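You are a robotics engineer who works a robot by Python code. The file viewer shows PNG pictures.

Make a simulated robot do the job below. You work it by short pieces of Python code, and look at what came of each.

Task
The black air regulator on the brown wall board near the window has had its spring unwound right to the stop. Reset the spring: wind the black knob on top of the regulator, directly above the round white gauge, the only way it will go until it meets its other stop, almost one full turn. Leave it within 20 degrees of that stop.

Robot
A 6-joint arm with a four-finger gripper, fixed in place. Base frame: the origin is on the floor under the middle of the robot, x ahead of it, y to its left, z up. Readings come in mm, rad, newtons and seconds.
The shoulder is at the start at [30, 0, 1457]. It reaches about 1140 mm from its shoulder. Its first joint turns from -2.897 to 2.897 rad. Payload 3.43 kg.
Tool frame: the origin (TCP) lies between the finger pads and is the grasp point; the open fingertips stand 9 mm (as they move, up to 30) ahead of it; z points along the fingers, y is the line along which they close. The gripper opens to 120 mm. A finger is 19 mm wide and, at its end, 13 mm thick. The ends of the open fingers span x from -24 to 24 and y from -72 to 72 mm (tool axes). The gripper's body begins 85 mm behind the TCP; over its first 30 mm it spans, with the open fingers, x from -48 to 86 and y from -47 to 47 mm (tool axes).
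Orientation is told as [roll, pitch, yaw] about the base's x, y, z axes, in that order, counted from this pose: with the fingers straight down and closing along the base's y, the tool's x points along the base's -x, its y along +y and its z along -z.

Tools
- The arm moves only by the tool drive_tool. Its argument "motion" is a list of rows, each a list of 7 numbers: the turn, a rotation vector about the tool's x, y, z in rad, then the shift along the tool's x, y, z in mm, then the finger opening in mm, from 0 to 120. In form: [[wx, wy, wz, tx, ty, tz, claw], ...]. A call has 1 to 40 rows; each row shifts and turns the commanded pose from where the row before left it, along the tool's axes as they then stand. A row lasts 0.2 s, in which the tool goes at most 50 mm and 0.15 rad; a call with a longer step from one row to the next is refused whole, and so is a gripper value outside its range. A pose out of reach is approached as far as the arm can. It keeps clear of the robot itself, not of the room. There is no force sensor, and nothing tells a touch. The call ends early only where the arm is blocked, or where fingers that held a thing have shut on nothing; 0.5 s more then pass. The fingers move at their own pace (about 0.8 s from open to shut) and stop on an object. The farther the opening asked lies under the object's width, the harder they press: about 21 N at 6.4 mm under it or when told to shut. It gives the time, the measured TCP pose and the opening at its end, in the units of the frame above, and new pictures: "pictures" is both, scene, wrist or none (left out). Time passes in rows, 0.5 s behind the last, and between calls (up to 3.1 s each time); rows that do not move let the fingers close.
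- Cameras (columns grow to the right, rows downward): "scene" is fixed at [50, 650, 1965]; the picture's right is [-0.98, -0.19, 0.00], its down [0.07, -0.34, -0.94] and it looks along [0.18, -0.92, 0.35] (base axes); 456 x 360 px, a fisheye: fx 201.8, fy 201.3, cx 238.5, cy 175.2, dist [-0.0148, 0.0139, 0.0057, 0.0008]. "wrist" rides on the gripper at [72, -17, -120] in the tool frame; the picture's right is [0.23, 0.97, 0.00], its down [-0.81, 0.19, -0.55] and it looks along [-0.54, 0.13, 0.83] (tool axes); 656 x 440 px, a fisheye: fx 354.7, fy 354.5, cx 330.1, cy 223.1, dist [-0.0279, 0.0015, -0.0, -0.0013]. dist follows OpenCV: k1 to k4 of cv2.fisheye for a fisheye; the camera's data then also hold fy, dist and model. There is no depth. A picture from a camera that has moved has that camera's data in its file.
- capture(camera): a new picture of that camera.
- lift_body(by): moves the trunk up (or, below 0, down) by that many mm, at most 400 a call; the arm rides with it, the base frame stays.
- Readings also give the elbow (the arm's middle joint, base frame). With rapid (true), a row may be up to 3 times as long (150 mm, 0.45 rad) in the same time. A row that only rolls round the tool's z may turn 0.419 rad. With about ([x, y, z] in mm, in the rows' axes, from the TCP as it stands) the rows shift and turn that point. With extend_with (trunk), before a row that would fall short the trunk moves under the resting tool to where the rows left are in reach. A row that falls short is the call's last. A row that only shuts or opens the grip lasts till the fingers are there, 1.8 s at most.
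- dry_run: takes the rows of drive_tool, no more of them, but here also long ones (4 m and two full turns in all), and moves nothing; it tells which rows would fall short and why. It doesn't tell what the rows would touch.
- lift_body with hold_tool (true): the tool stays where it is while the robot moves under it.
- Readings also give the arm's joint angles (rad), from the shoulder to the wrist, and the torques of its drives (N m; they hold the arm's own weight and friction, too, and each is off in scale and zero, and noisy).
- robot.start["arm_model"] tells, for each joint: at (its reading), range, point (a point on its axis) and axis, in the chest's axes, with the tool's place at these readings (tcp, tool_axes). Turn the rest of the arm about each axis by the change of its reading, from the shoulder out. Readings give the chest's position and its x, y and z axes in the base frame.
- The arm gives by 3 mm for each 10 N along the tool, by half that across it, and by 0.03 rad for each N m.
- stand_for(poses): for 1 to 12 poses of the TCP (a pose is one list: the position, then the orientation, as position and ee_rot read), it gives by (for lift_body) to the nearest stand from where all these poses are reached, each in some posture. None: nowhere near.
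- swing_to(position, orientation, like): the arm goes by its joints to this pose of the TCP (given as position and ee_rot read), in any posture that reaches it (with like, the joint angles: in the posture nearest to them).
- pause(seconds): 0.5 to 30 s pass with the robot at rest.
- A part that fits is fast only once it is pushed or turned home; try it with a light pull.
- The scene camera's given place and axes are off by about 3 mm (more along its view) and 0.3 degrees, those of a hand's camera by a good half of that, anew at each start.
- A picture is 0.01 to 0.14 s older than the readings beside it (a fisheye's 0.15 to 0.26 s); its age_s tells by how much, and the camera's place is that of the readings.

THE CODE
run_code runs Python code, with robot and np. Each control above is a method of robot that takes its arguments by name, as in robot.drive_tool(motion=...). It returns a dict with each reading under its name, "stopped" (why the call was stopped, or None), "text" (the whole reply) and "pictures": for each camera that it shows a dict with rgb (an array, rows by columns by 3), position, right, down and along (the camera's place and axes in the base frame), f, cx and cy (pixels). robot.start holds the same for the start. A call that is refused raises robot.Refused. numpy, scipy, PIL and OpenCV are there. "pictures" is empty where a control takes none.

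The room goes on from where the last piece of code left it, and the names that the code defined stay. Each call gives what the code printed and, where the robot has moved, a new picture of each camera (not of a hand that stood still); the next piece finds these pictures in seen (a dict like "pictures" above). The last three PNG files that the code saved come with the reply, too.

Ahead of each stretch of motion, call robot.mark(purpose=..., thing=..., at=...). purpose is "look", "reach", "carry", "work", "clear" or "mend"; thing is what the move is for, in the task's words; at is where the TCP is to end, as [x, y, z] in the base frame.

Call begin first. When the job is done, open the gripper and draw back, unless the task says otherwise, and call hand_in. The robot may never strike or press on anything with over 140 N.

Request:
begin()

```text
The code runs in /workdir/runs/start0.
t: 0.0
position: [398.5, 143.7, 1609.7]
ee_rot: [-0.001, 0.001, 0.0]
width: 119.6
joint angles: [-0.37, -0.22, 0.0, 1.595, 0.0, 1.571, 0.37]
joint torques: [-1.29, -13.5, -0.53, -14.07, -0.09, 0.07, -0.09]
elbow: [-55.2, -30.9, 1863.2]
trunk travel left (down, up): [-444.0, 96.0]
chest position: [3.0, 1.7, 1456.5]
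chest axes: [[1.0, 0.0002, -0.0014], [-0.0002, 1.0, -0.001], [0.0014, 0.001, 1.0]]
at 0 s; pictures: scene, wrist
```

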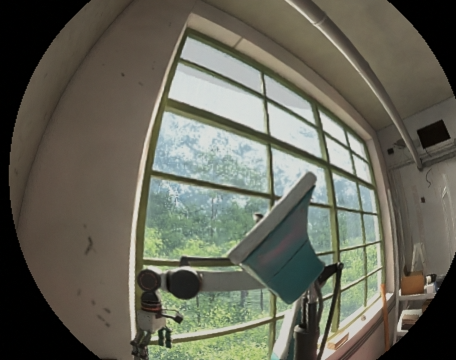

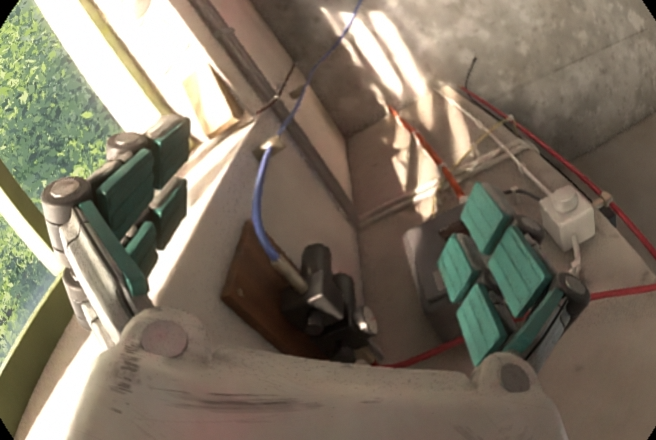

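```python
import pprint, cv2
from PIL import Image
s=robot.start
for k,v in s.items():
    if k!='pictures': print(k, v)
for c,p in s['pictures'].items():
    print(c,{k:v for k,v in p.items() if k!='rgb'})
    Image.fromarray(p['rgb']).resize((p['rgb'].shape[1]*2,p['rgb'].shape[0]*2),Image.LANCZOS).save(c+'0.png')
```

```text
stopped None
text t: 0.0
position: [398.5, 143.7, 1609.7]
ee_rot: [-0.001, 0.001, 0.0]
width: 119.6
joint angles: [-0.37, -0.22, 0.0, 1.595, 0.0, 1.571, 0.37]
joint torques: [-1.29, -13.5, -0.53, -14.07, -0.09, 0.07, -0.09]
elbow: [-55.2, -30.9, 1863.2]
trunk travel left (down, up): [-444.0, 96.0]
chest position: [3.0, 1.7, 1456.5]
chest axes: [[1.0, 0.0002, -0.0014], [-0.0002, 1.0, -0.001], [0.0014, 0.001, 1.0]]
t 0.0
position [398.5, 143.7, 1609.7]
ee_rot [-0.001, 0.001, 0.0]
width 119.6
joint angles [-0.37, -0.22, 0.0, 1.595, 0.0, 1.571, 0.37]
joint torques [-1.29, -13.5, -0.53, -14.07, -0.09, 0.07, -0.09]
elbow [-55.2, -30.9, 1863.2]
trunk travel left (down, up) [-444.0, 96.0]
chest position [3.0, 1.7, 1456.5]
chest axes [[1.0, 0.0002, -0.0014], [-0.0002, 1.0, -0.001], [0.0014, 0.001, 1.0]]
arm_model {'at': [-0.36984, -0.21974, 0.0, 1.59593, -0.00017, 1.57045, 0.36949], 'range': [[-2.86234, 2.86234], [-0.90757, 1.46608], [0.0, 0.0], [0.48869, 2.9147], [-2.86234, 2.86234], [-2.00713, 2.00713], [-3.00197, 3.00197]], 'point': [[28.3, -1.3, -174.2], [28.0, -1.4, 0.8], [2.5, -11.4, 122.5], [-57.0, -34.6, 406.6], [300.9, 104.1, 397.6], [394.1, 140.3, 397.8], [394.3, 140.3, 332.8]], 'axis': [[0.0014, 0.001, -1.0], [0.0, 0.0, 0.0], [0.0, 0.0, 0.0], [0.0, 0.0, 0.0], [0.9324, 0.3614, 0.0016], [-0.3614, 0.9324, 0.0002], [0.0018, 0.0009, -1.0]], 'slides': [False, False, False, False, False, False, False], 'tcp': [394.6, 140.5, 154.8], 'tool_axes': [[-1.0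, -0.0002, -0.0018], [-0.0002, 1.0, 0.0009], [0.0018, 0.0009, -1.0]]}
scene {'position': array([  50.,  650., 1965.]), 'right': array([-0.9823, -0.1875,  0.    ]), 'down': array([ 0.0659, -0.345 , -0.9363]), 'along': array([ 0.1756, -0.9197,  0.3512]), 'f': 201.8, 'cx': 238.5, 'cy': 175.2, 'fy': 201.3, 'dist': array([-0.0148,  0.0139,  0.0057,  0.0008]), 'model': 'fisheye', 'age_s': 0.199}
wrist {'position': array([ 329.5,  128. , 1728.3]), 'right': array([-0.2328,  0.9725, -0.001 ]), 'down': array([0.8109, 0.1947, 0.552 ]), 'along': array([ 0.5369,  0.1278, -0.8338]), 'f': 354.7, 'cx': 330.1, 'cy': 223.1, 'fy': 354.5, 'dist': array([-0.0279,  0.0015, -0.    , -0.0013]), 'model': 'fisheye', 'age_s': 0.201}
at 0 s; pictures: scene0.png, wrist0.png
```

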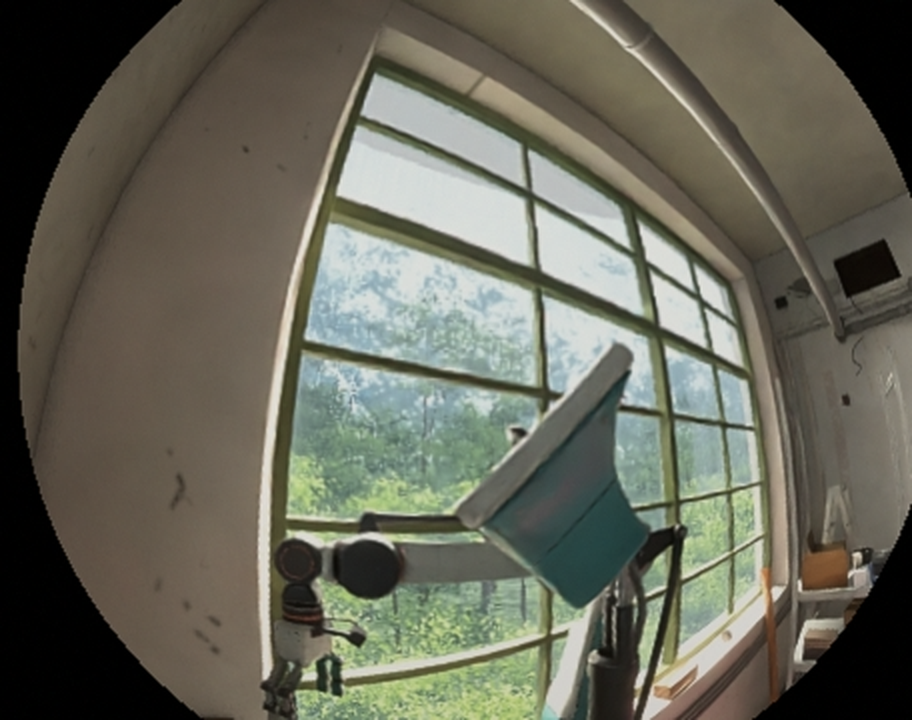

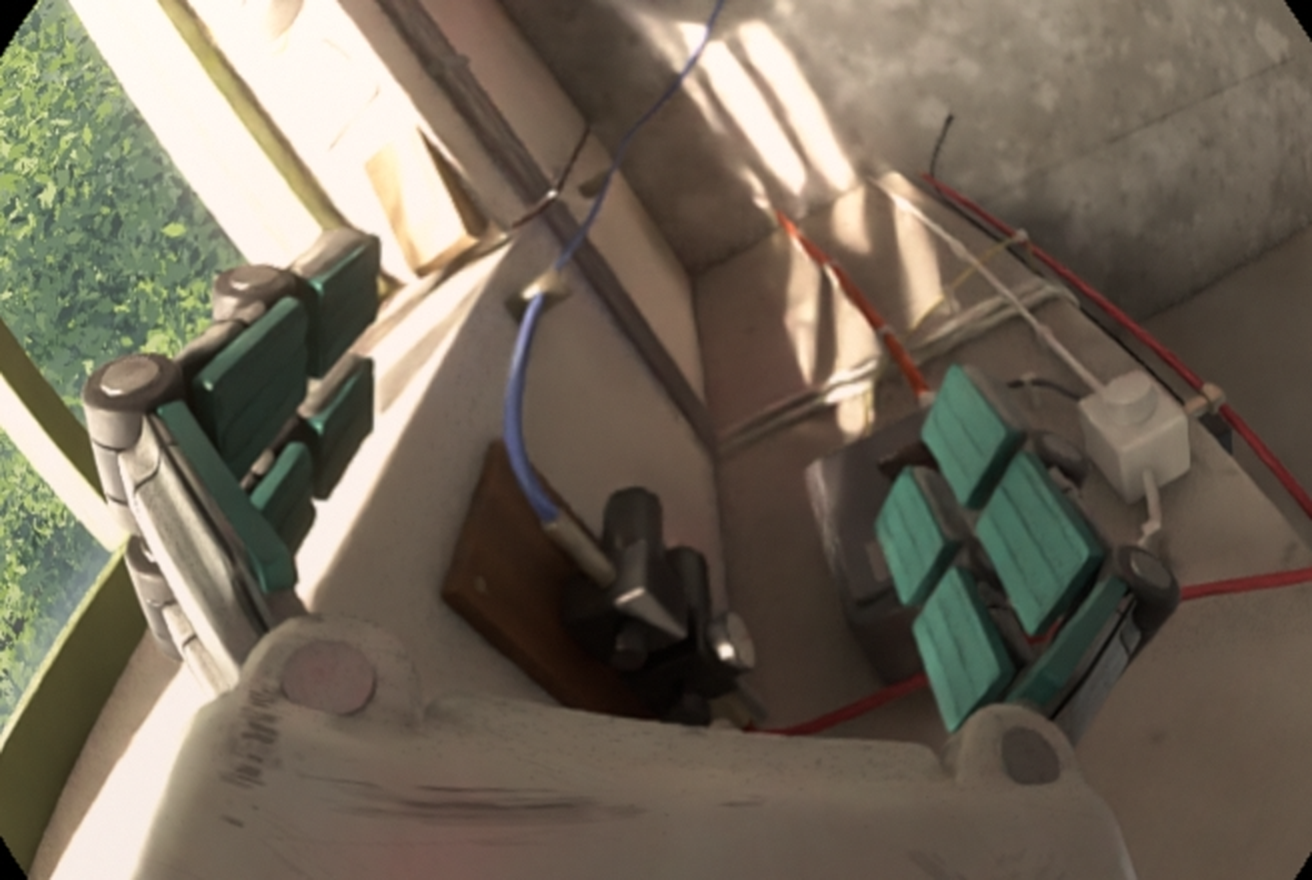

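```python
from scipy.spatial.transform import Rotation as Rot
def Kd(p):
    return np.array([[p['f'],0,p['cx']],[0,p['fy'],p['cy']],[0,0,1.]]), np.array(p['dist'],float)
def Rc(p): return np.stack([p['right'],p['down'],p['along']],1)
def ray(p,u,v):
    K,D=Kd(p)
    x=(u-p['cx'])/p['f']; y=(v-p['cy'])/p['fy']; td=np.hypot(x,y); t=td
    for i in range(20):
        t=td/(1+D[0]*t**2+D[1]*t**4+D[2]*t**6+D[3]*t**8)
    d=np.array([x/td*np.sin(t),y/td*np.sin(t),np.cos(t)])
    d=Rc(p)@d
    return d/np.linalg.norm(d)
def projdir(p,d):
    K,D=Kd(p)
    c=d@Rc(p)
    r=np.hypot(c[...,0],c[...,1])+1e-12; t=np.arctan2(r,c[...,2])
    td=t*(1+D[0]*t**2+D[1]*t**4+D[2]*t**6+D[3]*t**8)
    return np.stack([p['cx']+p['f']*td*c[...,0]/r,p['cy']+p['fy']*td*c[...,1]/r],-1)
def proj(p,X): return projdir(p,np.array(X,float)-p['position'])
def view(p,d,f=900,W=900,H=800,up=(0,0,1)):
    d=np.array(d,float); d/=np.linalg.norm(d)
    r=np.cross(d,up); r/=np.linalg.norm(r); dn=np.cross(d,r)
    uu,vv=np.meshgrid(np.arange(W)-W/2,np.arange(H)-H/2)
    dirs=d+uu[...,None]/f*r+vv[...,None]/f*dn
    m=projdir(p,dirs).astype(np.float32)
    im=cv2.remap(p['rgb'],m[...,0],m[...,1],cv2.INTER_CUBIC)
    def rr(u,v):
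        q=d+(u-W/2)/f*r+(v-H/2)/f*dn
        return q/np.linalg.norm(q)
    return im,rr
def gam(im,g=0.6): return (255*(im/255.)**g).astype(np.uint8)
w0=s['pictures']['wrist']; s0=s['pictures']['scene']
im,rr0=view(w0,ray(w0,320,310),f=1500)
Image.fromarray(gam(im)).save('a.png')
im,rs0=view(s0,ray(s0,100,345),f=600)
Image.fromarray(gam(im)).save('b.png')
print(ray(w0,345,355),ray(w0,365,320))
```

```text
[ 0.78568874  0.22997098 -0.57428786] [ 0.71075726  0.2695956  -0.64972481]
at 0 s; pictures: a.png, b.png
```

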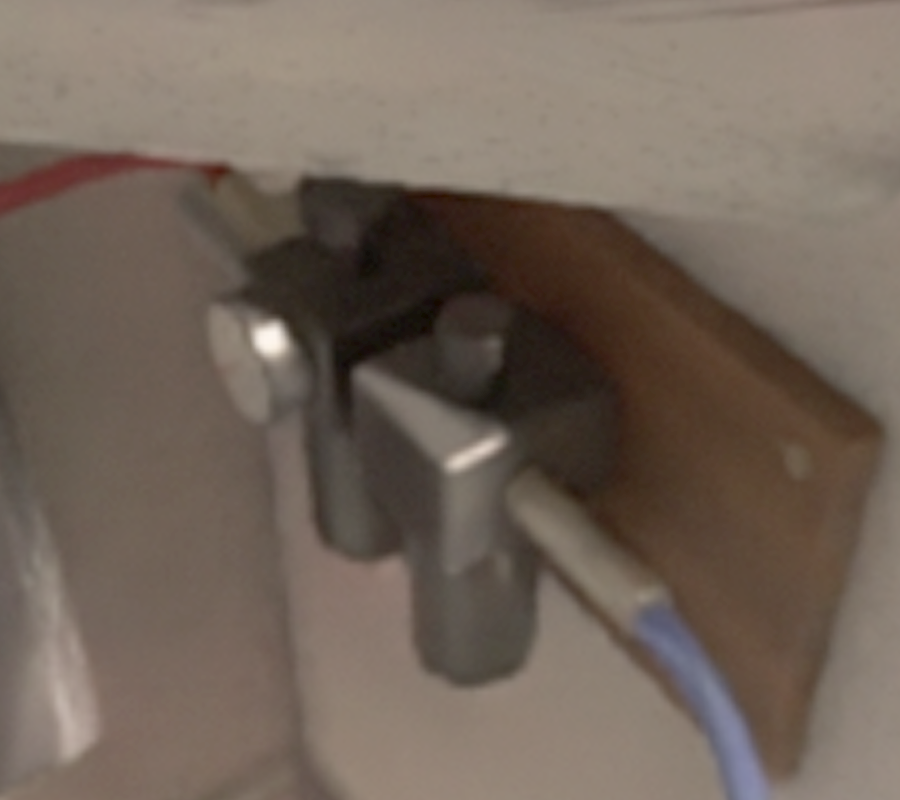

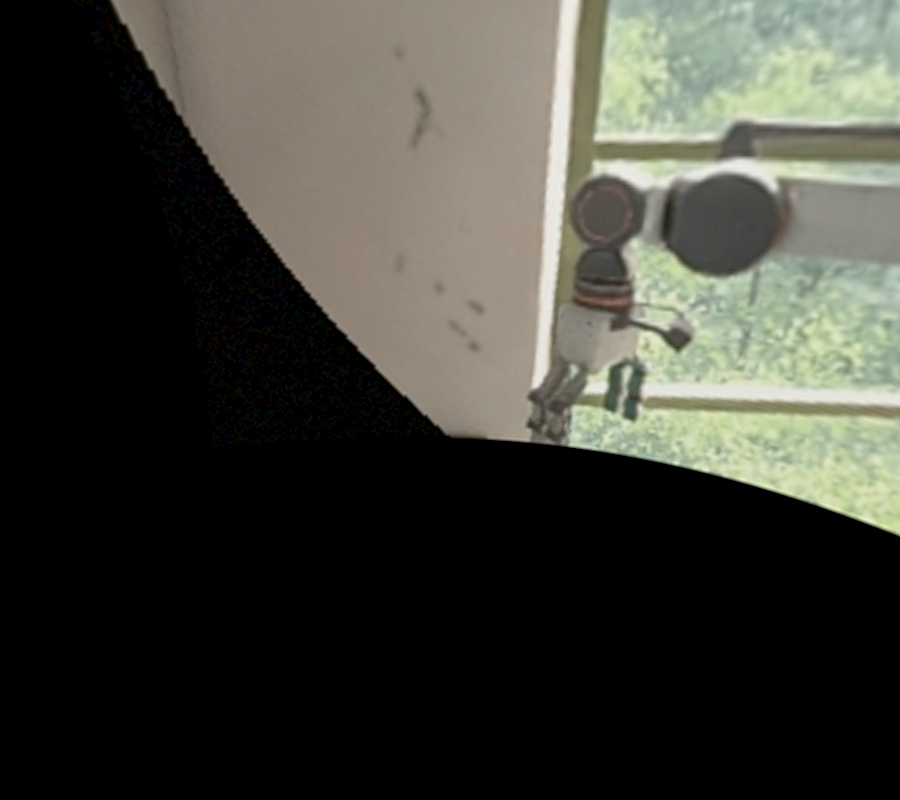

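```python
def hdir(a,b):
    n=np.cross(a,b); d=np.cross(n,[0,0,1]); d/=np.linalg.norm(d); 
    if d[0]<0: d=-d
    return d, np.degrees(np.arctan2(d[1],d[0]))
print('board top',hdir(rr0(610,210),rr0(880,425)))
print('pipe',hdir(rr0(520,485),rr0(650,605)))
print('window scene',hdir(ray(s0,168,104),ray(s0,372,187)), hdir(ray(s0,188,31),ray(s0,365,141)))
print('sill pipe',hdir(ray(w0,198,0),ray(w0,355,218)))
Image.fromarray(gam(s0['rgb'][320:360,60:160])).resize((1200,480),Image.BICUBIC).save('a.png')
im,rr1=view(w0,ray(w0,300,220),f=450,W=1200,H=900)
Image.fromarray(gam(im,0.8)).save('b.png')
Image.fromarray(gam(w0['rgb'][220:380,200:420],0.5)).resize((1100,800),Image.BICUBIC).rotate(180).save('c.png')
```

```text
board top (array([ 0.71598586,  0.69811478, -0.        ]), np.float64(44.27594778214692))
pipe (array([ 0.67196487,  0.74058302, -0.        ]), np.float64(47.781104029814536))
window scene (array([ 0.70533258,  0.70887654, -0.        ]), np.float64(45.14358064909945)) (array([ 0.71271144,  0.70145734, -0.        ]), np.float64(44.544044032399285))
sill pipe (array([ 0.70241385,  0.71176877, -0.        ]), np.float64(45.379010511905214))
at 0 s; pictures: a.png, b.png, c.png
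```

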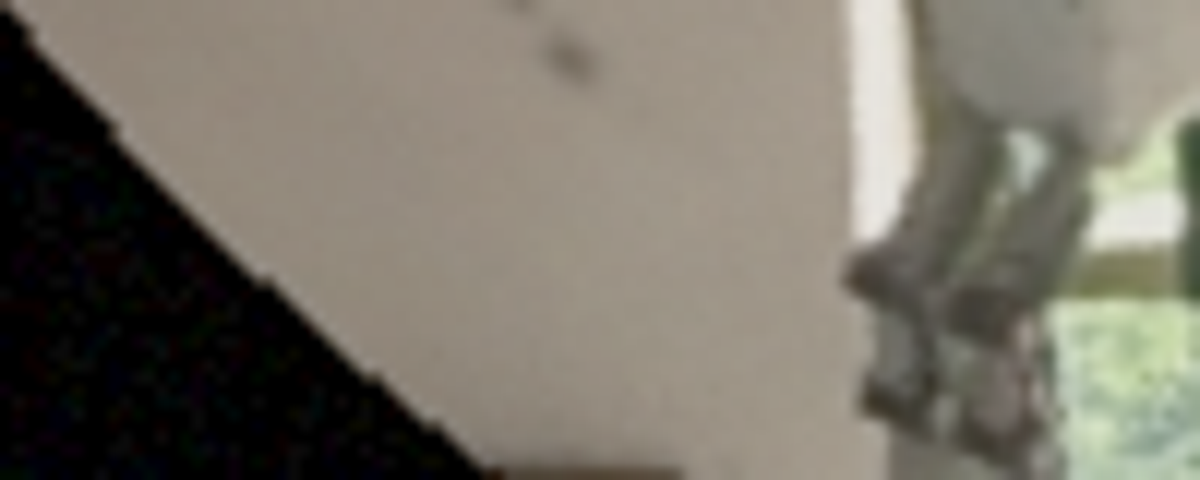

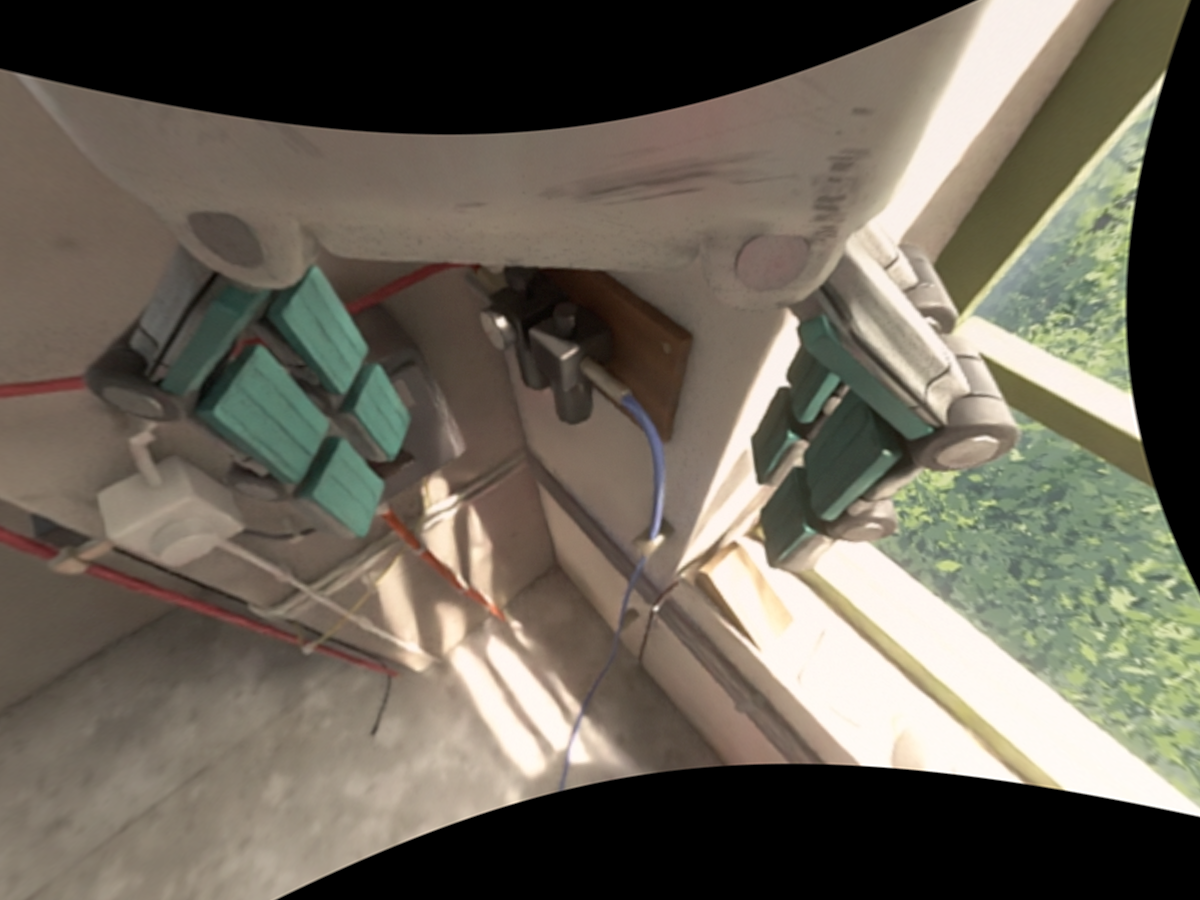

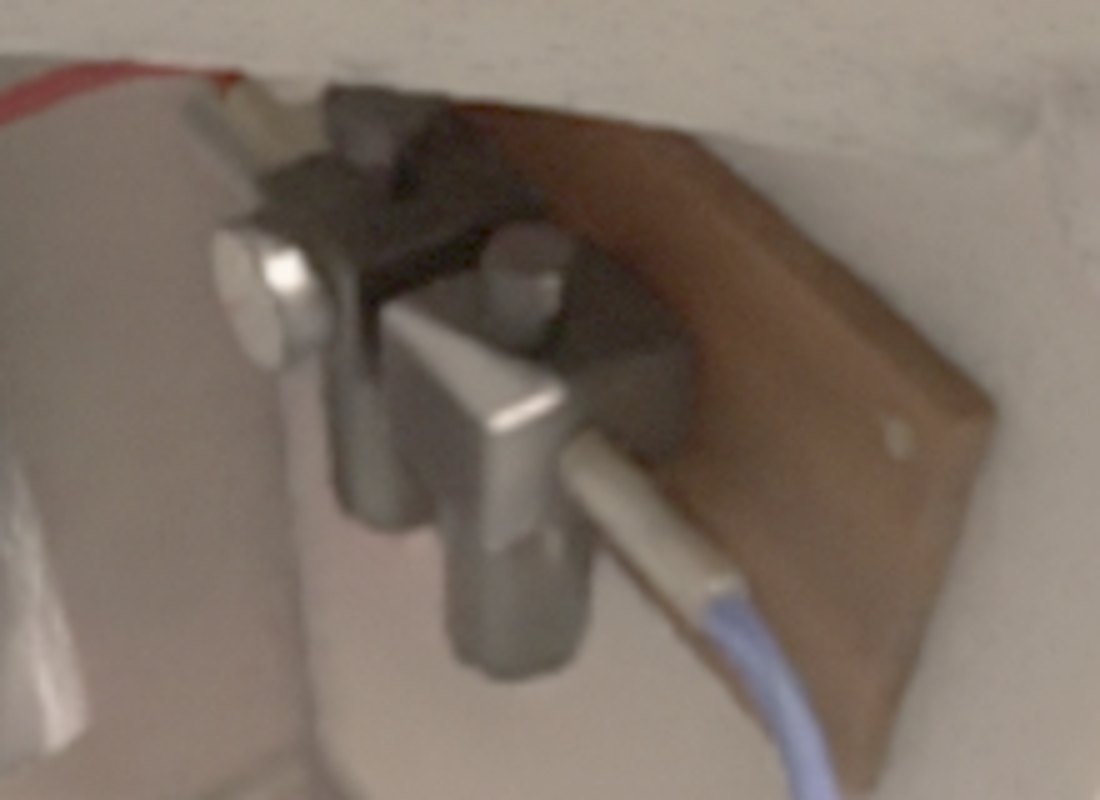

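```python
def tri(obs):
    A=np.zeros((3,3)); b=np.zeros(3)
    for o,d in obs:
        M=np.eye(3)-np.outer(d,d); A+=M; b+=M@o
    X=np.linalg.solve(A,b)
    return X,[round(float(np.linalg.norm(np.cross(X-o,d))),1) for o,d in obs]
def ob(p,u,v): return (p['position'],ray(p,u,v))
C,e=tri([ob(s0,116.2,358.5),ob(w0,220.5,298.5)])
print(C,e)
n=np.array([-1,1,0])/2**.5; a=np.array([1,1,0])/2**.5
def wall(X): return np.round([X@a,X@n,X[2]],1)
print(wall(C), wall(np.array(s['position'])), wall(w0['position']))
def onplane(p,u,v,nn,c):
    d=ray(p,u,v); t=(c-p['position']@nn)/(d@nn); return p['position']+t*d
def c2(x,y): return ((1100-x)/5+199.5,(800-y)/5+219.5)
for off in (40,60,80,100):
    print(off,[ (np.round(X),wall(X)) for X in [onplane(w0,*c2(*q),n,C@n+off) for q in [(385,130),(525,250)]]])
print(wall(onplane(w0,*c2(870,790),n,C@n)))
```

```text
[ 641.98403624   71.43483589 1454.21273974] [3.7, 3.7]
[ 504.5 -403.4 1454.2] [ 383.4 -180.2 1609.7] [ 323.5 -142.5 1728.3]
40 [(array([ 766.,  252., 1407.]), array([ 719.5, -363.4, 1407.1])), (array([ 711.,  197., 1412.]), array([ 641.6, -363.4, 1412.5]))]
60 [(array([ 726.,  241., 1436.]), array([ 683.6, -343.4, 1436.2])), (array([ 676.,  190., 1441.]), array([ 612.8, -343.4, 1441.1]))]
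80 [(array([ 687.,  229., 1465.]), array([ 647.8, -323.4, 1465.3])), (array([ 642.,  184., 1470.]), array([ 584. , -323.4, 1469.6]))]
100 [(array([ 647.,  218., 1494.]), array([ 612. , -303.4, 1494.3])), (array([ 607.,  178., 1498.]), array([ 555.2, -303.4, 1498.2]))]
[ 502.5 -403.4 1287.4]
at 0 s; pictures: none, as the robot has not moved
```

```python
print('room corner',wall(onplane(w0,357,250,n,C@n)))
R0=np.diag([-1.,1,-1])
def Rof(e): return Rot.from_euler('xyz',e).as_matrix()@R0
def W2B(aa,nn,z): return aa*a+nn*n+np.array([0,0,z])
cur=dict(s)
def rows_to(P0,Ra,P1,Rb,g0,g1,N=None,vmax=35,wmax=0.12):
    P0=np.array(P0,float);P1=np.array(P1,float)
    rv=Rot.from_matrix(Ra.T@Rb).as_rotvec()
    if N is None: N=int(max(2,np.ceil(1.5*max(np.linalg.norm(P1-P0)/vmax,np.linalg.norm(rv)/wmax))))
    t=np.linspace(0,1,N+1); ss=3*t**2-2*t**3
    rows=[]
    for i in range(N):
        Ri=Ra@Rot.from_rotvec(rv*ss[i]).as_matrix(); ds=ss[i+1]-ss[i]
        rows.append([*(rv*ds),*(Ri.T@(P1-P0)*ds),g0+(g1-g0)*ss[i+1]])
    return [[float(x) for x in r] for r in rows]
P1=W2B(625,-245,1590); print(P1)
rows=rows_to(cur['position'],Rof(cur['ee_rot']),P1,Rof([0,0,-np.pi/4]),119.6,95)
print(len(rows)); print(robot.dry_run(motion=rows)['text'])
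robot.mark(purpose='reach',thing='black knob on top of the regulator',at=[float(x) for x in P1])
cur=robot.drive_tool(motion=rows); print(cur['text'])
```

```text
room corner [ 894.9 -403.4  926.1]
[ 615.18289963  268.70057685 1590.        ]
11
every row is in reach
t: 3.3
position: [616.6, 267.6, 1590.1]
ee_rot: [-0.001, -0.001, -0.785]
width: 96.9
joint angles: [-0.428, 0.379, 0.0, 1.592, -0.002, 1.569, 1.213]
joint torques: [-1.33, -36.4, -0.61, -13.94, -0.06, -0.02, -0.11]
elbow: [171.2, 62.7, 1840.6]
joints allow a turn about the tool's z of: [1.745, -4.189]
trunk travel left (down, up): [-444.0, 96.0]
chest position: [4.9, 2.7, 1457.6]
chest axes: [[1.0, 0.0, -0.0028], [0.0, 1.0, -0.0017], [0.0028, 0.0017, 1.0]]
at 3 s; pictures: scene, wrist
```

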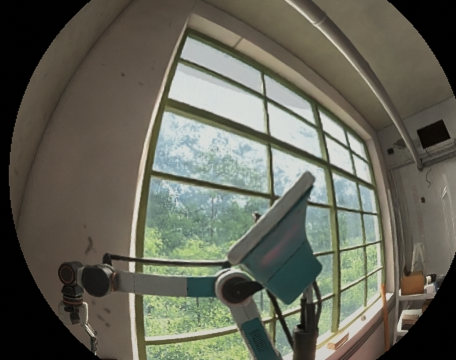

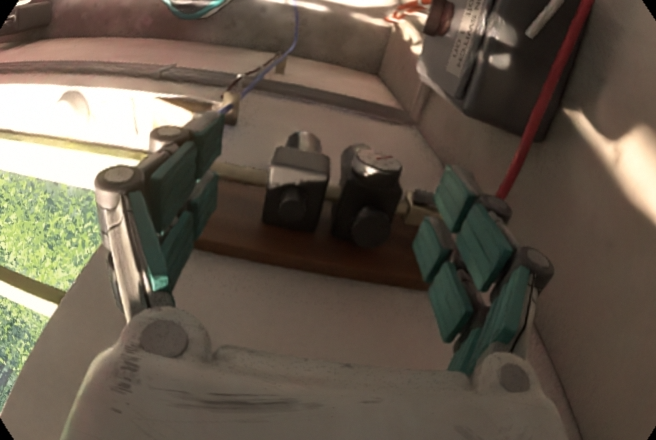

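```python
def avgcap(N=6):
    ps=[robot.capture(camera='wrist')['pictures']['wrist'] for i in range(N)]
    p=dict(ps[-1]); p['rgb']=np.clip(np.mean([q['rgb'].astype(float) for q in ps],0)+.5,0,255).astype(np.uint8)
    return p
w1=avgcap(4)
print({k:v for k,v in w1.items() if k!='rgb'})
im,rr1=view(w1,ray(w1,340,205),f=1800,W=1200,H=900)
Image.fromarray(gam(im,0.5)).save('a.png')
im,rr0=view(w0,ray(w0,320,310),f=2000,W=1200,H=900)
Image.fromarray(gam(im,0.5)).save('b.png')
```

```text
{'position': array([ 553. ,  307.9, 1709.8]), 'right': array([ 0.525 ,  0.8511, -0.0019]), 'down': array([ 0.7099, -0.4367,  0.5526]), 'along': array([ 0.4695, -0.2915, -0.8335]), 'f': 354.7, 'cx': 330.1, 'cy': 223.1, 'fy': 354.5, 'dist': array([-0.0279,  0.0015, -0.    , -0.0013]), 'model': 'fisheye', 'age_s': 0.204}
at 3 s; pictures: a.png, b.png
```

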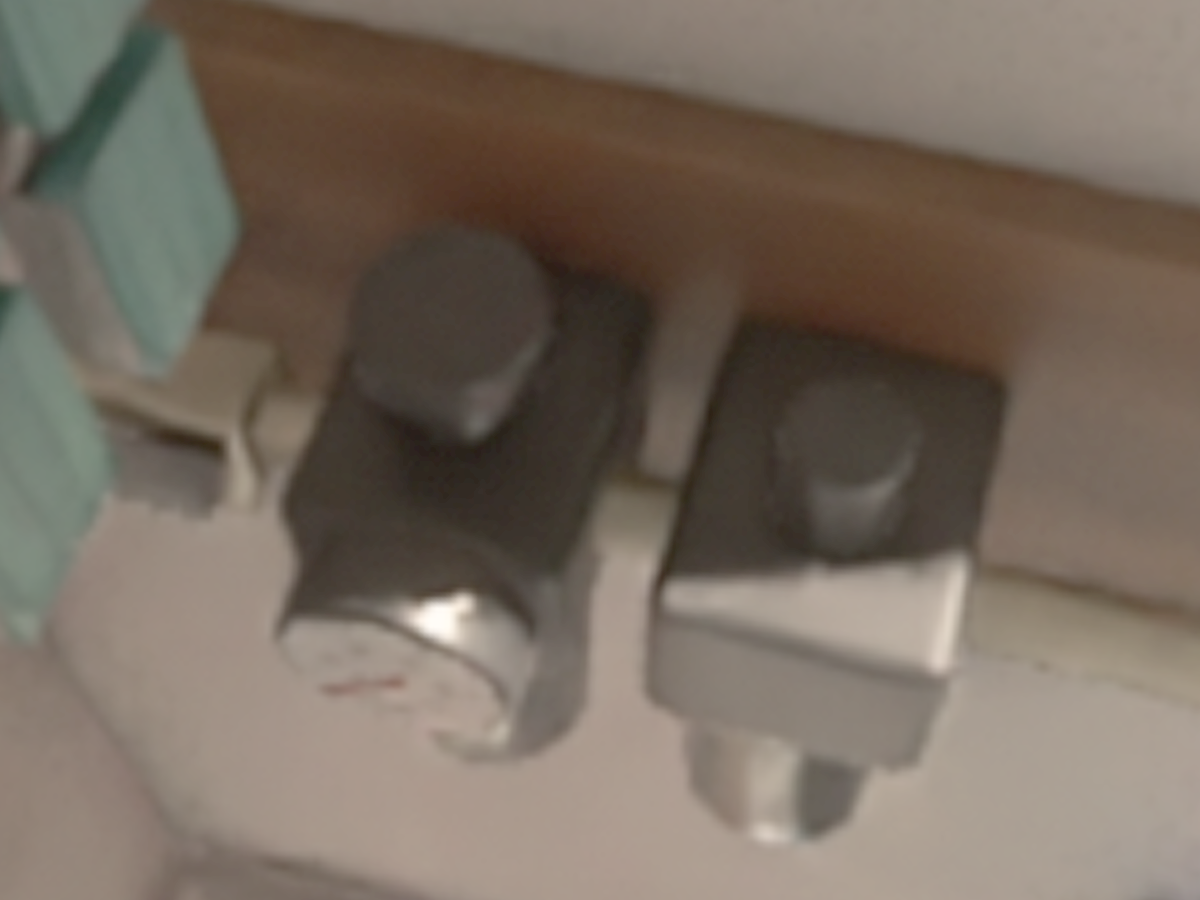

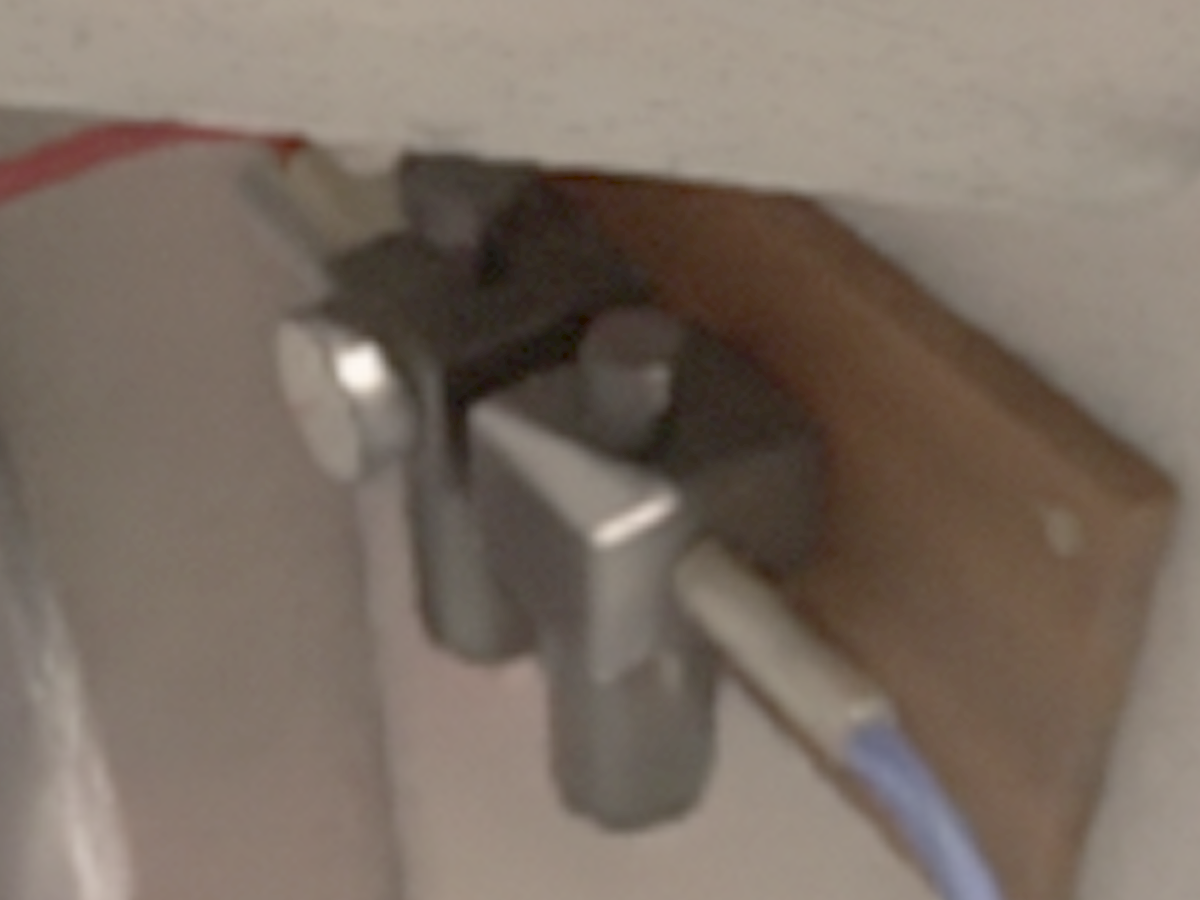

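```python
pts={'lubFR':((945,668),(597,540)),'lubFL':((662,603),(475,408)),'cap':((850,432),(632,338)),'gauge':((395,683),(318,400)),'lubBR':((1005,382),(820,432)),'regBR':((650,295),(650,280)),'regFR':((555,580),(435,372))}
for k,(q1,q0) in pts.items():
    X,e=tri([(w1['position'],rr1(*q1)),(w0['position'],rr0(*q0))]); print(k,np.round(X,1),wall(X),e)
def line_nz(o1,d1,o0,d0):
    A=np.array([[d1@n,-d0@n],[d1[2],-d0[2]]]); t=np.linalg.solve(A,[(o0-o1)@n,(o0-o1)[2]]); return wall(o1+t[0]*d1)
print('board top back',line_nz(w1['position'],rr1(800,120),w0['position'],rr0(1000,345)))
print('board top front',line_nz(w1['position'],rr1(800,180),w0['position'],rr0(950,370)))
for z in range(1440,1510,10):
    o=w1['position'];f=lambda q:(o+rr1(*q)*(z-o[2])/rr1(*q)[2])
    print(z,wall(f((452,305))),np.linalg.norm(f((352,305))-f((552,305))))
def enh(im,lo,hi): return (np.clip((im.astype(float)-lo)/(hi-lo),0,1)**0.8*255).astype(np.uint8)
im,rk=view(w1,rr1(452,330),f=4000,W=900,H=900)
Image.fromarray(enh(im,5,70)).save('a.png')
```

```text
lubFR [ 638.3  190.5 1412.9] [ 586.1 -316.7 1412.9] [0.6, 0.6]
lubFL [ 674.1  228.  1414.1] [ 637.9 -315.4 1414.1] [1.6, 1.6]
cap [ 676.   190.2 1440.4] [ 612.5 -343.6 1440.4] [1.0, 1.0]
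gauge [ 692.8  275.1 1392.7] [ 684.4 -295.3 1392.7] [1.9, 1.9]
lubBR [ 683.   145.9 1413.5] [ 586.2 -379.8 1413.5] [0.7, 0.7]
regBR [ 735.9  195.9 1411.3] [ 658.9 -381.8 1411.3] [0.6, 0.6]
regFR [ 689.3  242.1 1410.3] [ 658.6 -316.2 1410.3] [1.6, 1.6]
board top back [ 631.5 -363.  1493.3]
board top front [ 629.8 -360.6 1481.9]
1440 [ 688.2 -348.8 1440. ] 36.592938652936816
1450 [ 685.3 -342.3 1450. ] 35.23663996305776
1460 [ 682.3 -335.8 1460. ] 33.88034127317871
1470 [ 679.4 -329.3 1470. ] 32.524042583299696
1480 [ 676.4 -322.8 1480. ] 31.16774389342059
1490 [ 673.5 -316.3 1490. ] 29.811445203541528
1500 [ 670.5 -309.8 1500. ] 28.455146513662523
at 3 s; pictures: a.png
```

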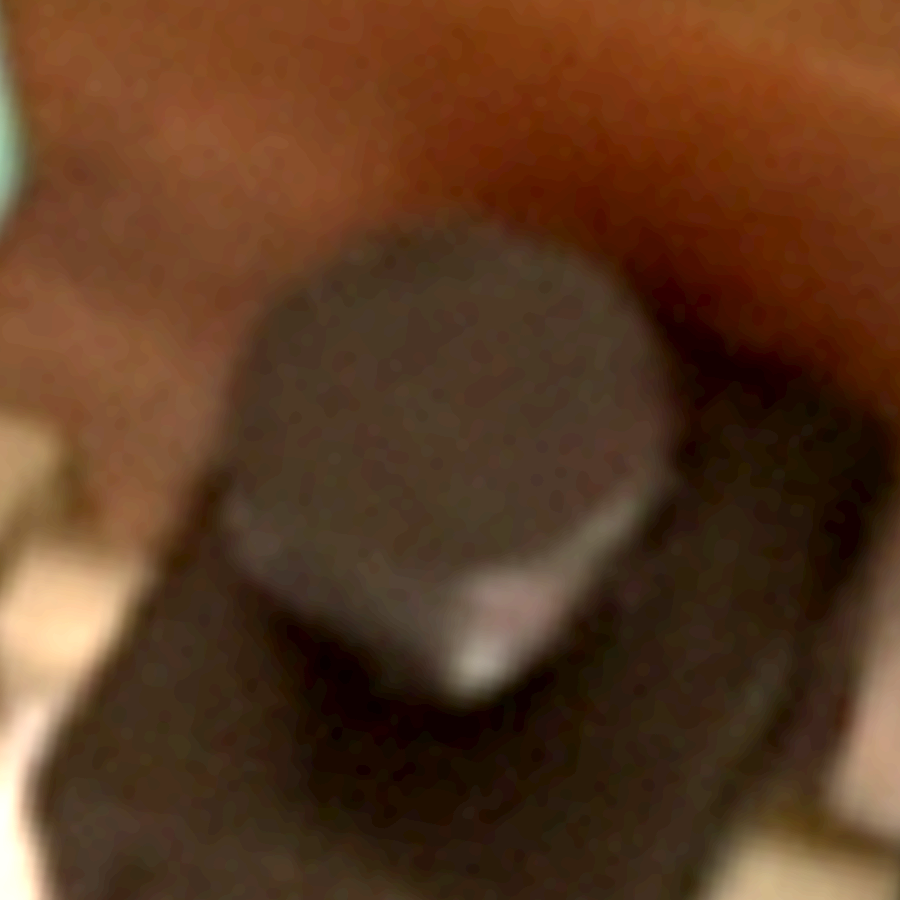

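```python
def crop(p,x0,y0,x1,y1,k,g=0.6):
    return Image.fromarray(gam(p['rgb'][y0:y1,x0:x1],g)).resize(((x1-x0)*k,(y1-y0)*k),Image.BICUBIC)
crop(w1,400,150,570,380,5).save('a.png')
crop(w1,85,100,245,330,5).save('b.png')
ps=[robot.capture(camera='scene')['pictures']['scene'] for i in range(4)]
s1=dict(ps[-1]); s1['rgb']=np.mean([q['rgb'].astype(float) for q in ps],0).astype(np.uint8)
im1,rs1=view(s1,np.array([616,268,1750])-s1['position'],f=1400,W=600,H=700)
im0,rs0=view(s0,np.array([398,144,1770])-s0['position'],f=1400,W=600,H=700)
Image.fromarray(gam(np.hstack([im0,im1]),0.6)).save('c.png')
cur1=cur
```

```text
at 3 s; pictures: a.png, b.png, c.png
```

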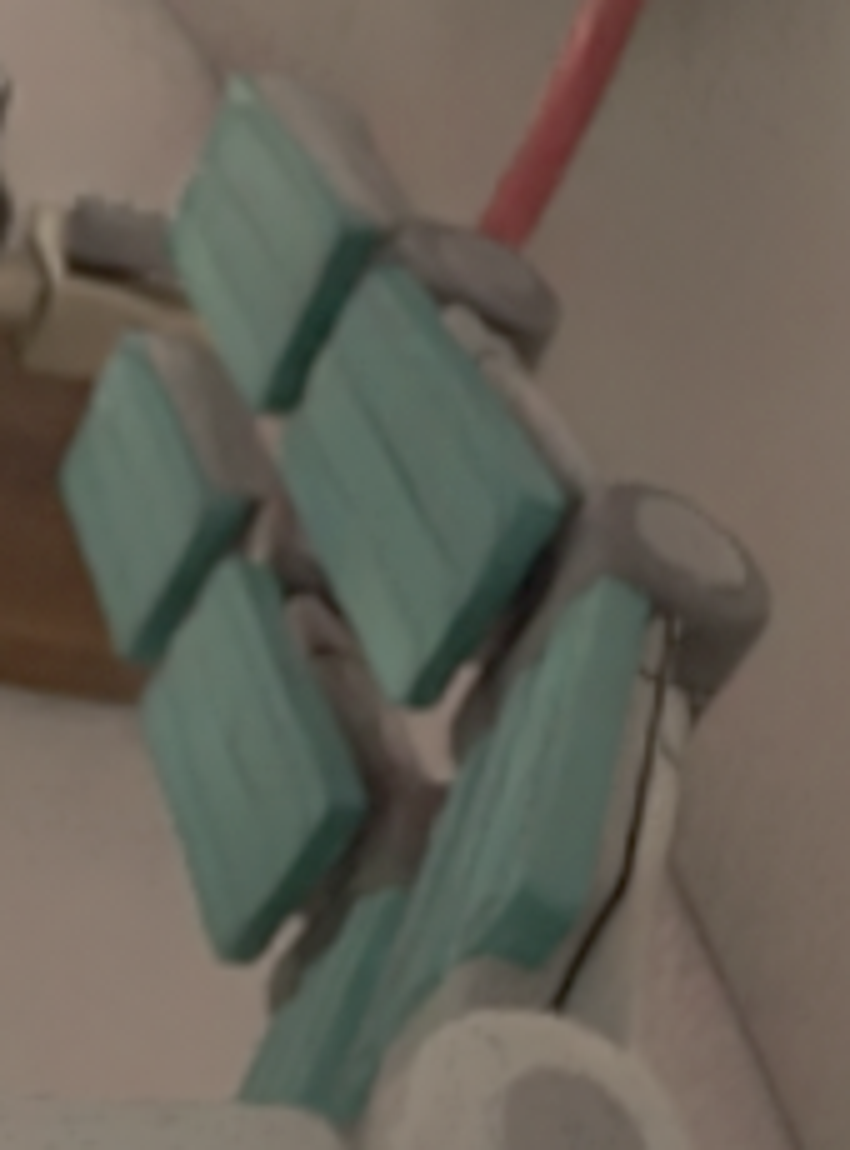

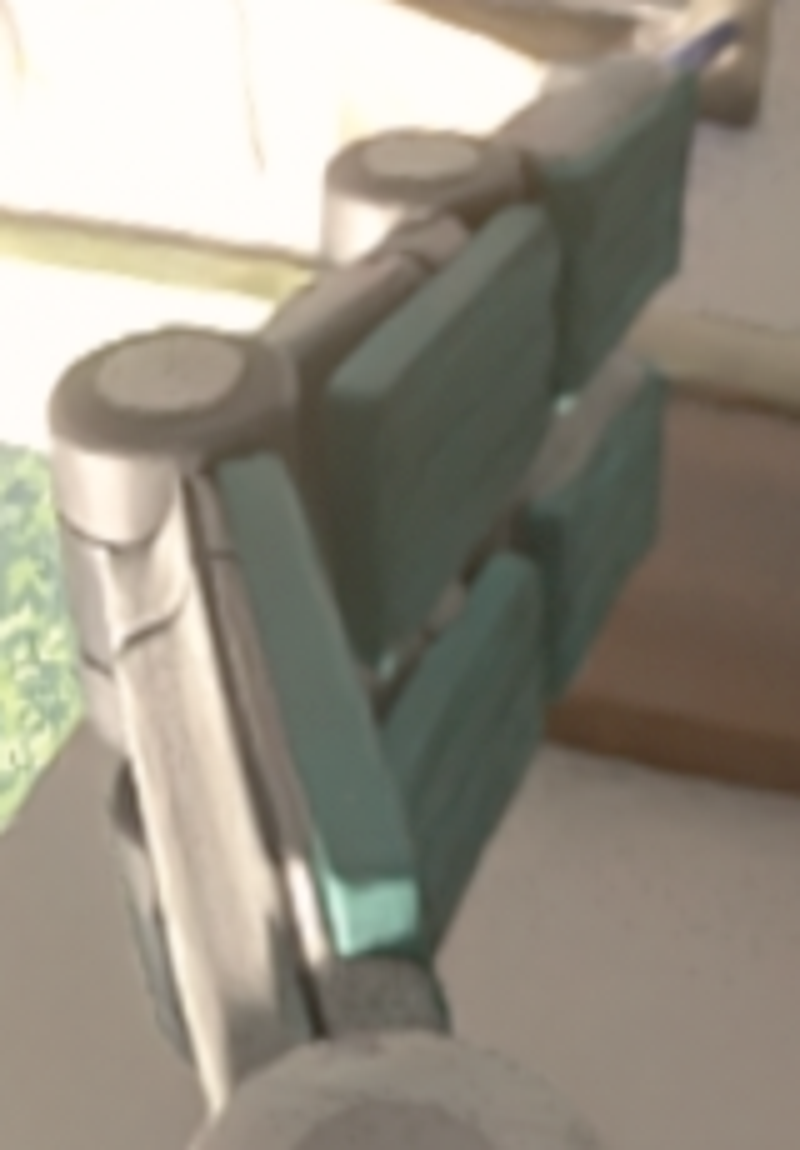

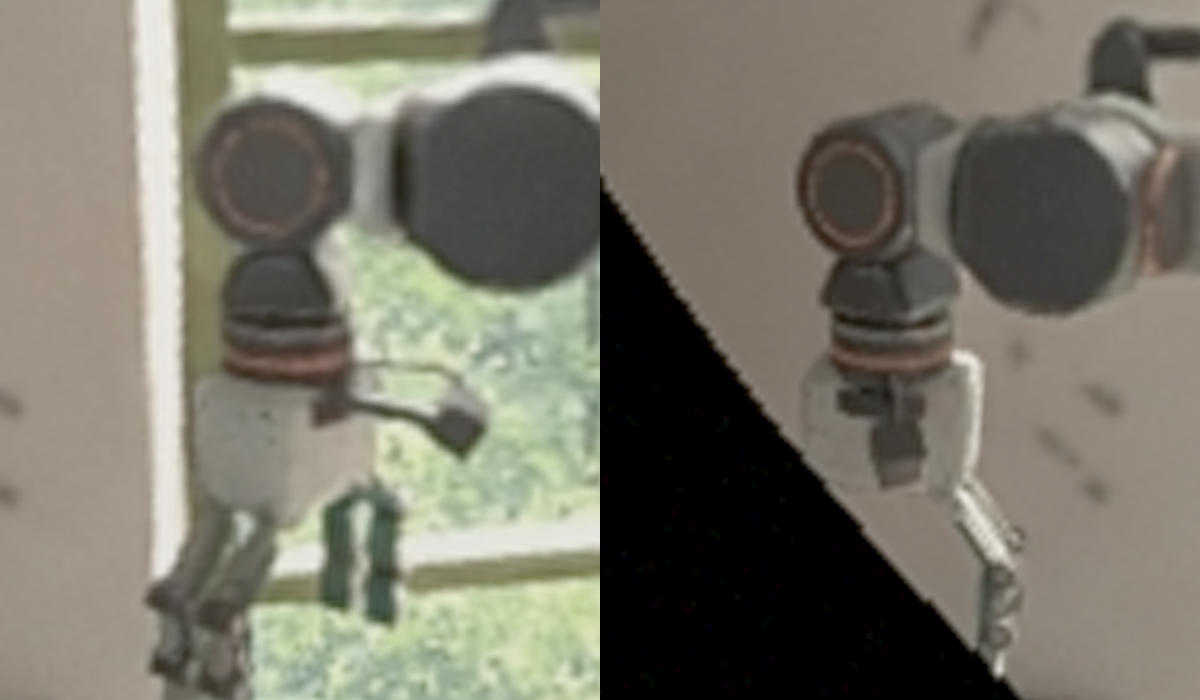

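```python
def tool_pt(p,c,u,v,y):
    R=Rof(c['ee_rot']); P=np.array(c['position'])
    o=R.T@(p['position']-P); d=R.T@ray(p,u,v); return np.round(o+d*(y-o[1])/d[1],1)
print('cam in tool',Rof(cur1['ee_rot']).T@(w1['position']-cur1['position']), Rof(s['ee_rot']).T@(w0['position']-s['position']))
for q in [(232,78),(170,235),(345,228),(262,408),(128,338),(60,480),(210,505),(125,660),(522,505),(400,705)]:
    print('R',q,tool_pt(w1,cur1,399.5+q[0]/5,149.5+q[1]/5,48.45))
for q in [(697,68),(682,268),(590,185),(665,372),(660,530)]:
    print('L',q,tool_pt(w1,cur1,84.5+q[0]/5,99.5+q[1]/5,-48.45))
for nn in (-380,-383,-386):
    o=w1['position'];d=rr1(800,180);X=o+d*(nn-o@n)/(d@n); d2=rr1(800,120);X2=o+d2*(X[2]-o[2])/d2[2]
    o0=w0['position'];d0=rr0(950,370);X0=o0+d0*(nn-o0@n)/(d0@n)
    print(wall(X),wall(X2),wall(X0))
```

```text
cam in tool [  73.355212    -16.56609944 -119.75690887] [  69.11856548  -15.81852307 -118.51518145]
R (232, 78) [24.9 48.5 21.6]
R (170, 235) [ 8.3 48.5 21. ]
R (345, 228) [26.  48.5 -8.3]
R (262, 408) [ 9.2 48.5 -8.6]
R (128, 338) [-3.2 48.5 20.6]
R (60, 480) [-21.6  48.5  21.7]
R (210, 505) [-1.2 48.5 -8.1]
R (125, 660) [-19.7  48.5  -7.4]
R (522, 505) [ 26.4  48.5 -43. ]
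R (400, 705) [  9.6  48.5 -43.1]
L (697, 68) [ 29.9 -48.4   9.9]
L (682, 268) [ 11.5 -48.4  12.6]
L (590, 185) [ 29.5 -48.4 -15.8]
L (665, 372) [  2.9 -48.4  10. ]
L (660, 530) [-14.5 -48.4  12.7]
[ 632.  -380.  1458.4] [ 635.1 -393.6 1458.4] [ 547.7 -380.  1460.1]
[ 632.3 -383.  1454.7] [ 635.5 -396.8 1454.7] [ 550.6 -383.  1456.7]
[ 632.7 -386.  1451.1] [ 635.9 -400.  1451.1] [ 553.4 -386.  1453.3]
at 3 s; pictures: none, as the robot has not moved
```

```python
TAU=np.radians(15); G=np.array([-14.5,0,20.])
def pose(K,phi,tau=TAU):
    R=Rof([0,-tau,np.radians(-45+phi)]); return np.array(K)-R@G,R
K=W2B(685,-343,1441)
Pp,Rp=pose(K+10*n+[0,0,48],60); print(Pp)
rows=rows_to(cur['position'],Rof(cur['ee_rot']),Pp,Rp,95,52,wmax=0.14)
print(len(rows)); print(robot.dry_run(motion=rows)['text'])
robot.mark(purpose='reach',thing='black knob on top of the regulator',at=[float(x) for x in Pp])
cur=robot.drive_tool(motion=rows); print(cur['text'])
cur2=cur; w2=avgcap(6)
print('cam in tool',Rof(cur['ee_rot']).T@(w2['position']-cur['position']))
im,rr2=view(w2,K-w2['position'],f=1400,W=1200,H=900)
Image.fromarray(gam(im,0.5)).save('a.png')
```

```text
[ 701.30601907  243.93684102 1504.56564037]
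12
every row is in reach
t: 5.9
position: [699.1, 243.8, 1503.9]
ee_rot: [0.003, -0.263, 0.263]
width: 52.9
joint angles: [-0.356, 0.422, 0.0, 1.82, -0.021, 1.306, 0.098]
joint torques: [-1.46, -39.03, -0.73, -14.23, -0.07, -0.81, -0.03]
elbow: [190.1, 59.0, 1837.0]
joints allow a turn about the tool's z of: [2.793, -2.967]
trunk travel left (down, up): [-444.0, 96.0]
chest position: [3.7, 2.6, 1456.3]
chest axes: [[1.0, 0.0, -0.0033], [0.0, 1.0, -0.0017], [0.0033, 0.0017, 1.0]]
cam in tool [  69.2337327   -16.15355148 -118.10780259]
at 6 s; pictures: scene, wrist, a.png
```

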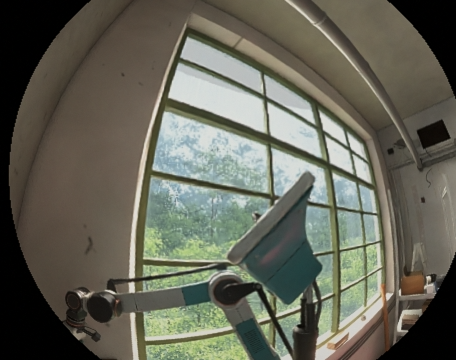

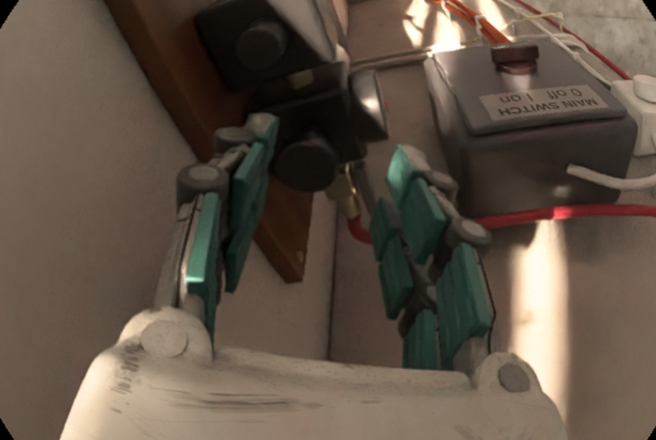

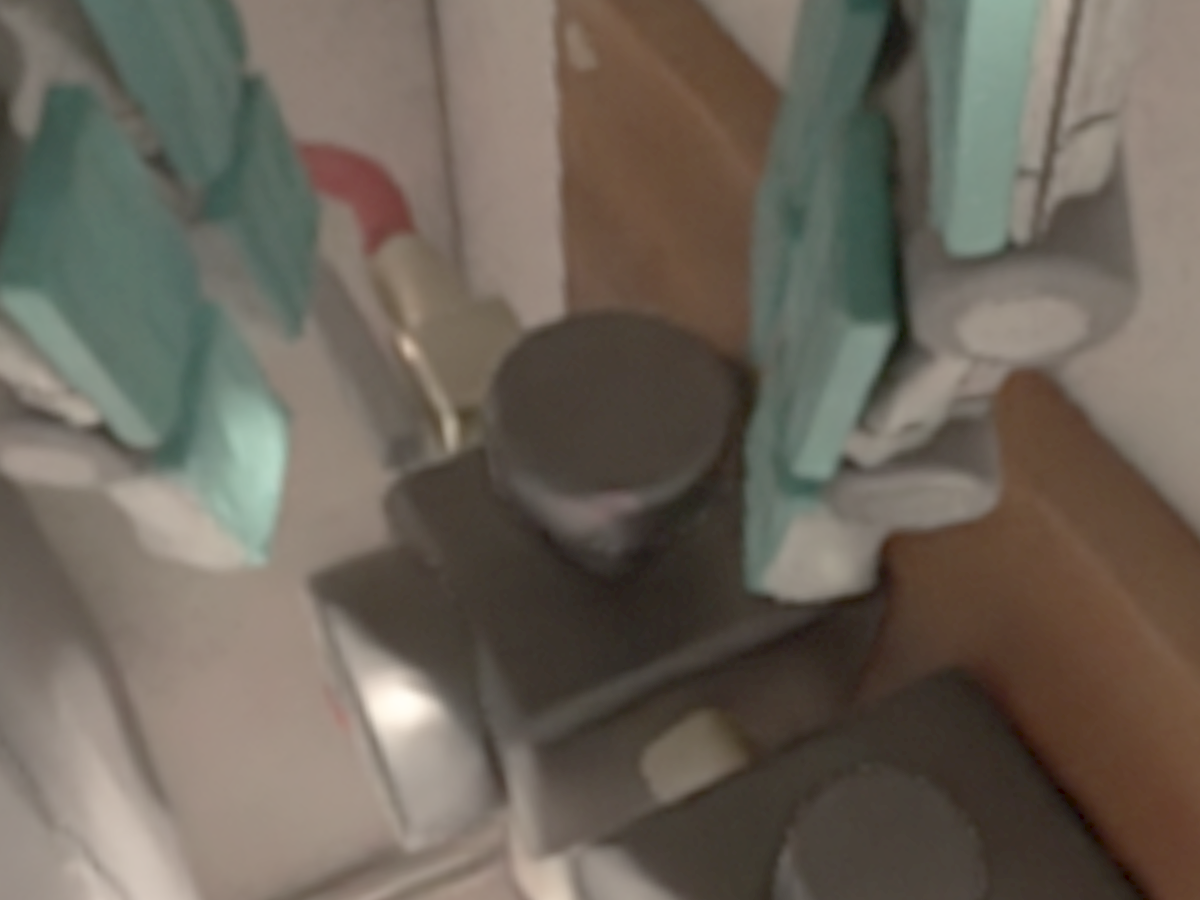

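```python
X,e=tri([(w1['position'],rr1(452,305)),(w2['position'],rr2(612,402))]); print('knob top',X,wall(X),e)
Kt=X
for nm,q0,q1,q2 in [('cap',(632,338),(850,432),(885,855)),('lubFL',(475,408),(662,603),(572,855)),('regFR',(435,372),(555,580),(515,735))]:
    X,e=tri([(w1['position'],rr1(*q1)),(w2['position'],rr2(*q2))]); print(nm,wall(X),e)
    X,e=tri([(w0['position'],rr0(*q0)),(w1['position'],rr1(*q1)),(w2['position'],rr2(*q2))]); print(nm,wall(X),e)
print('board front',line_nz(w1['position'],rr1(500,125),w2['position'],rr2(720,140)),line_nz(w1['position'],rr1(800,180),w2['position'],rr2(1120,600)))
print('board back',line_nz(w1['position'],rr1(500,58),w2['position'],rr2(740,47)),line_nz(w1['position'],rr1(800,120),w2['position'],rr2(1120,455)))
def topview(p,c,z,half=60,k=7):
    t=(np.arange(2*half*k)/k-half)
    A,Nn=np.meshgrid(-t,t)
    X=c*[1,1,0]+A[...,None]*a+Nn[...,None]*n+np.array([0,0,z])
    m=proj(p,X).astype(np.float32)
    return cv2.remap(p['rgb'],m[...,0],m[...,1],cv2.INTER_CUBIC)
ims=[]
for p in (w1,w2):
    t=enh(topview(p,Kt,Kt[2],half=45,k=8),5,80).copy()
    cv2.circle(t,(360,360),int(17.5*8),(0,255,0),1); cv2.drawMarker(t,(360,360),(0,255,0))
    ims.append(t)
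Image.fromarray(np.hstack(ims)).save('a.png')
im,rk=view(w2,Kt-[0,0,8]-w2['position'],f=3000,W=900,H=900)
Image.fromarray(enh(im,5,60)).save('b.png')
crop(w2,200,90,460,300,5).save('c.png')
```

```text
knob top [ 729.67355352  241.46339871 1447.26960809] [ 686.7 -345.2 1447.3] [1.1, 1.1]
cap [ 614.1 -344.  1441.1] [2.4, 2.4]
cap [ 614.3 -345.2 1439.2] [0.5, 2.5, 2.4]
lubFL [ 640.  -315.6 1414.4] [2.7, 2.7]
lubFL [ 640.  -316.7 1412.9] [1.3, 2.9, 2.7]
regFR [ 660.5 -315.9 1412.6] [3.1, 3.1]
regFR [ 661.  -317.5 1409.5] [1.4, 3.2, 3.3]
board front [ 694.8 -396.8 1434.2] [ 633.1 -390.3 1445.9]
board back [ 700.7 -414.9 1432.9] [ 637.5 -413.4 1435.8]
at 6 s; pictures: a.png, b.png, c.png
```

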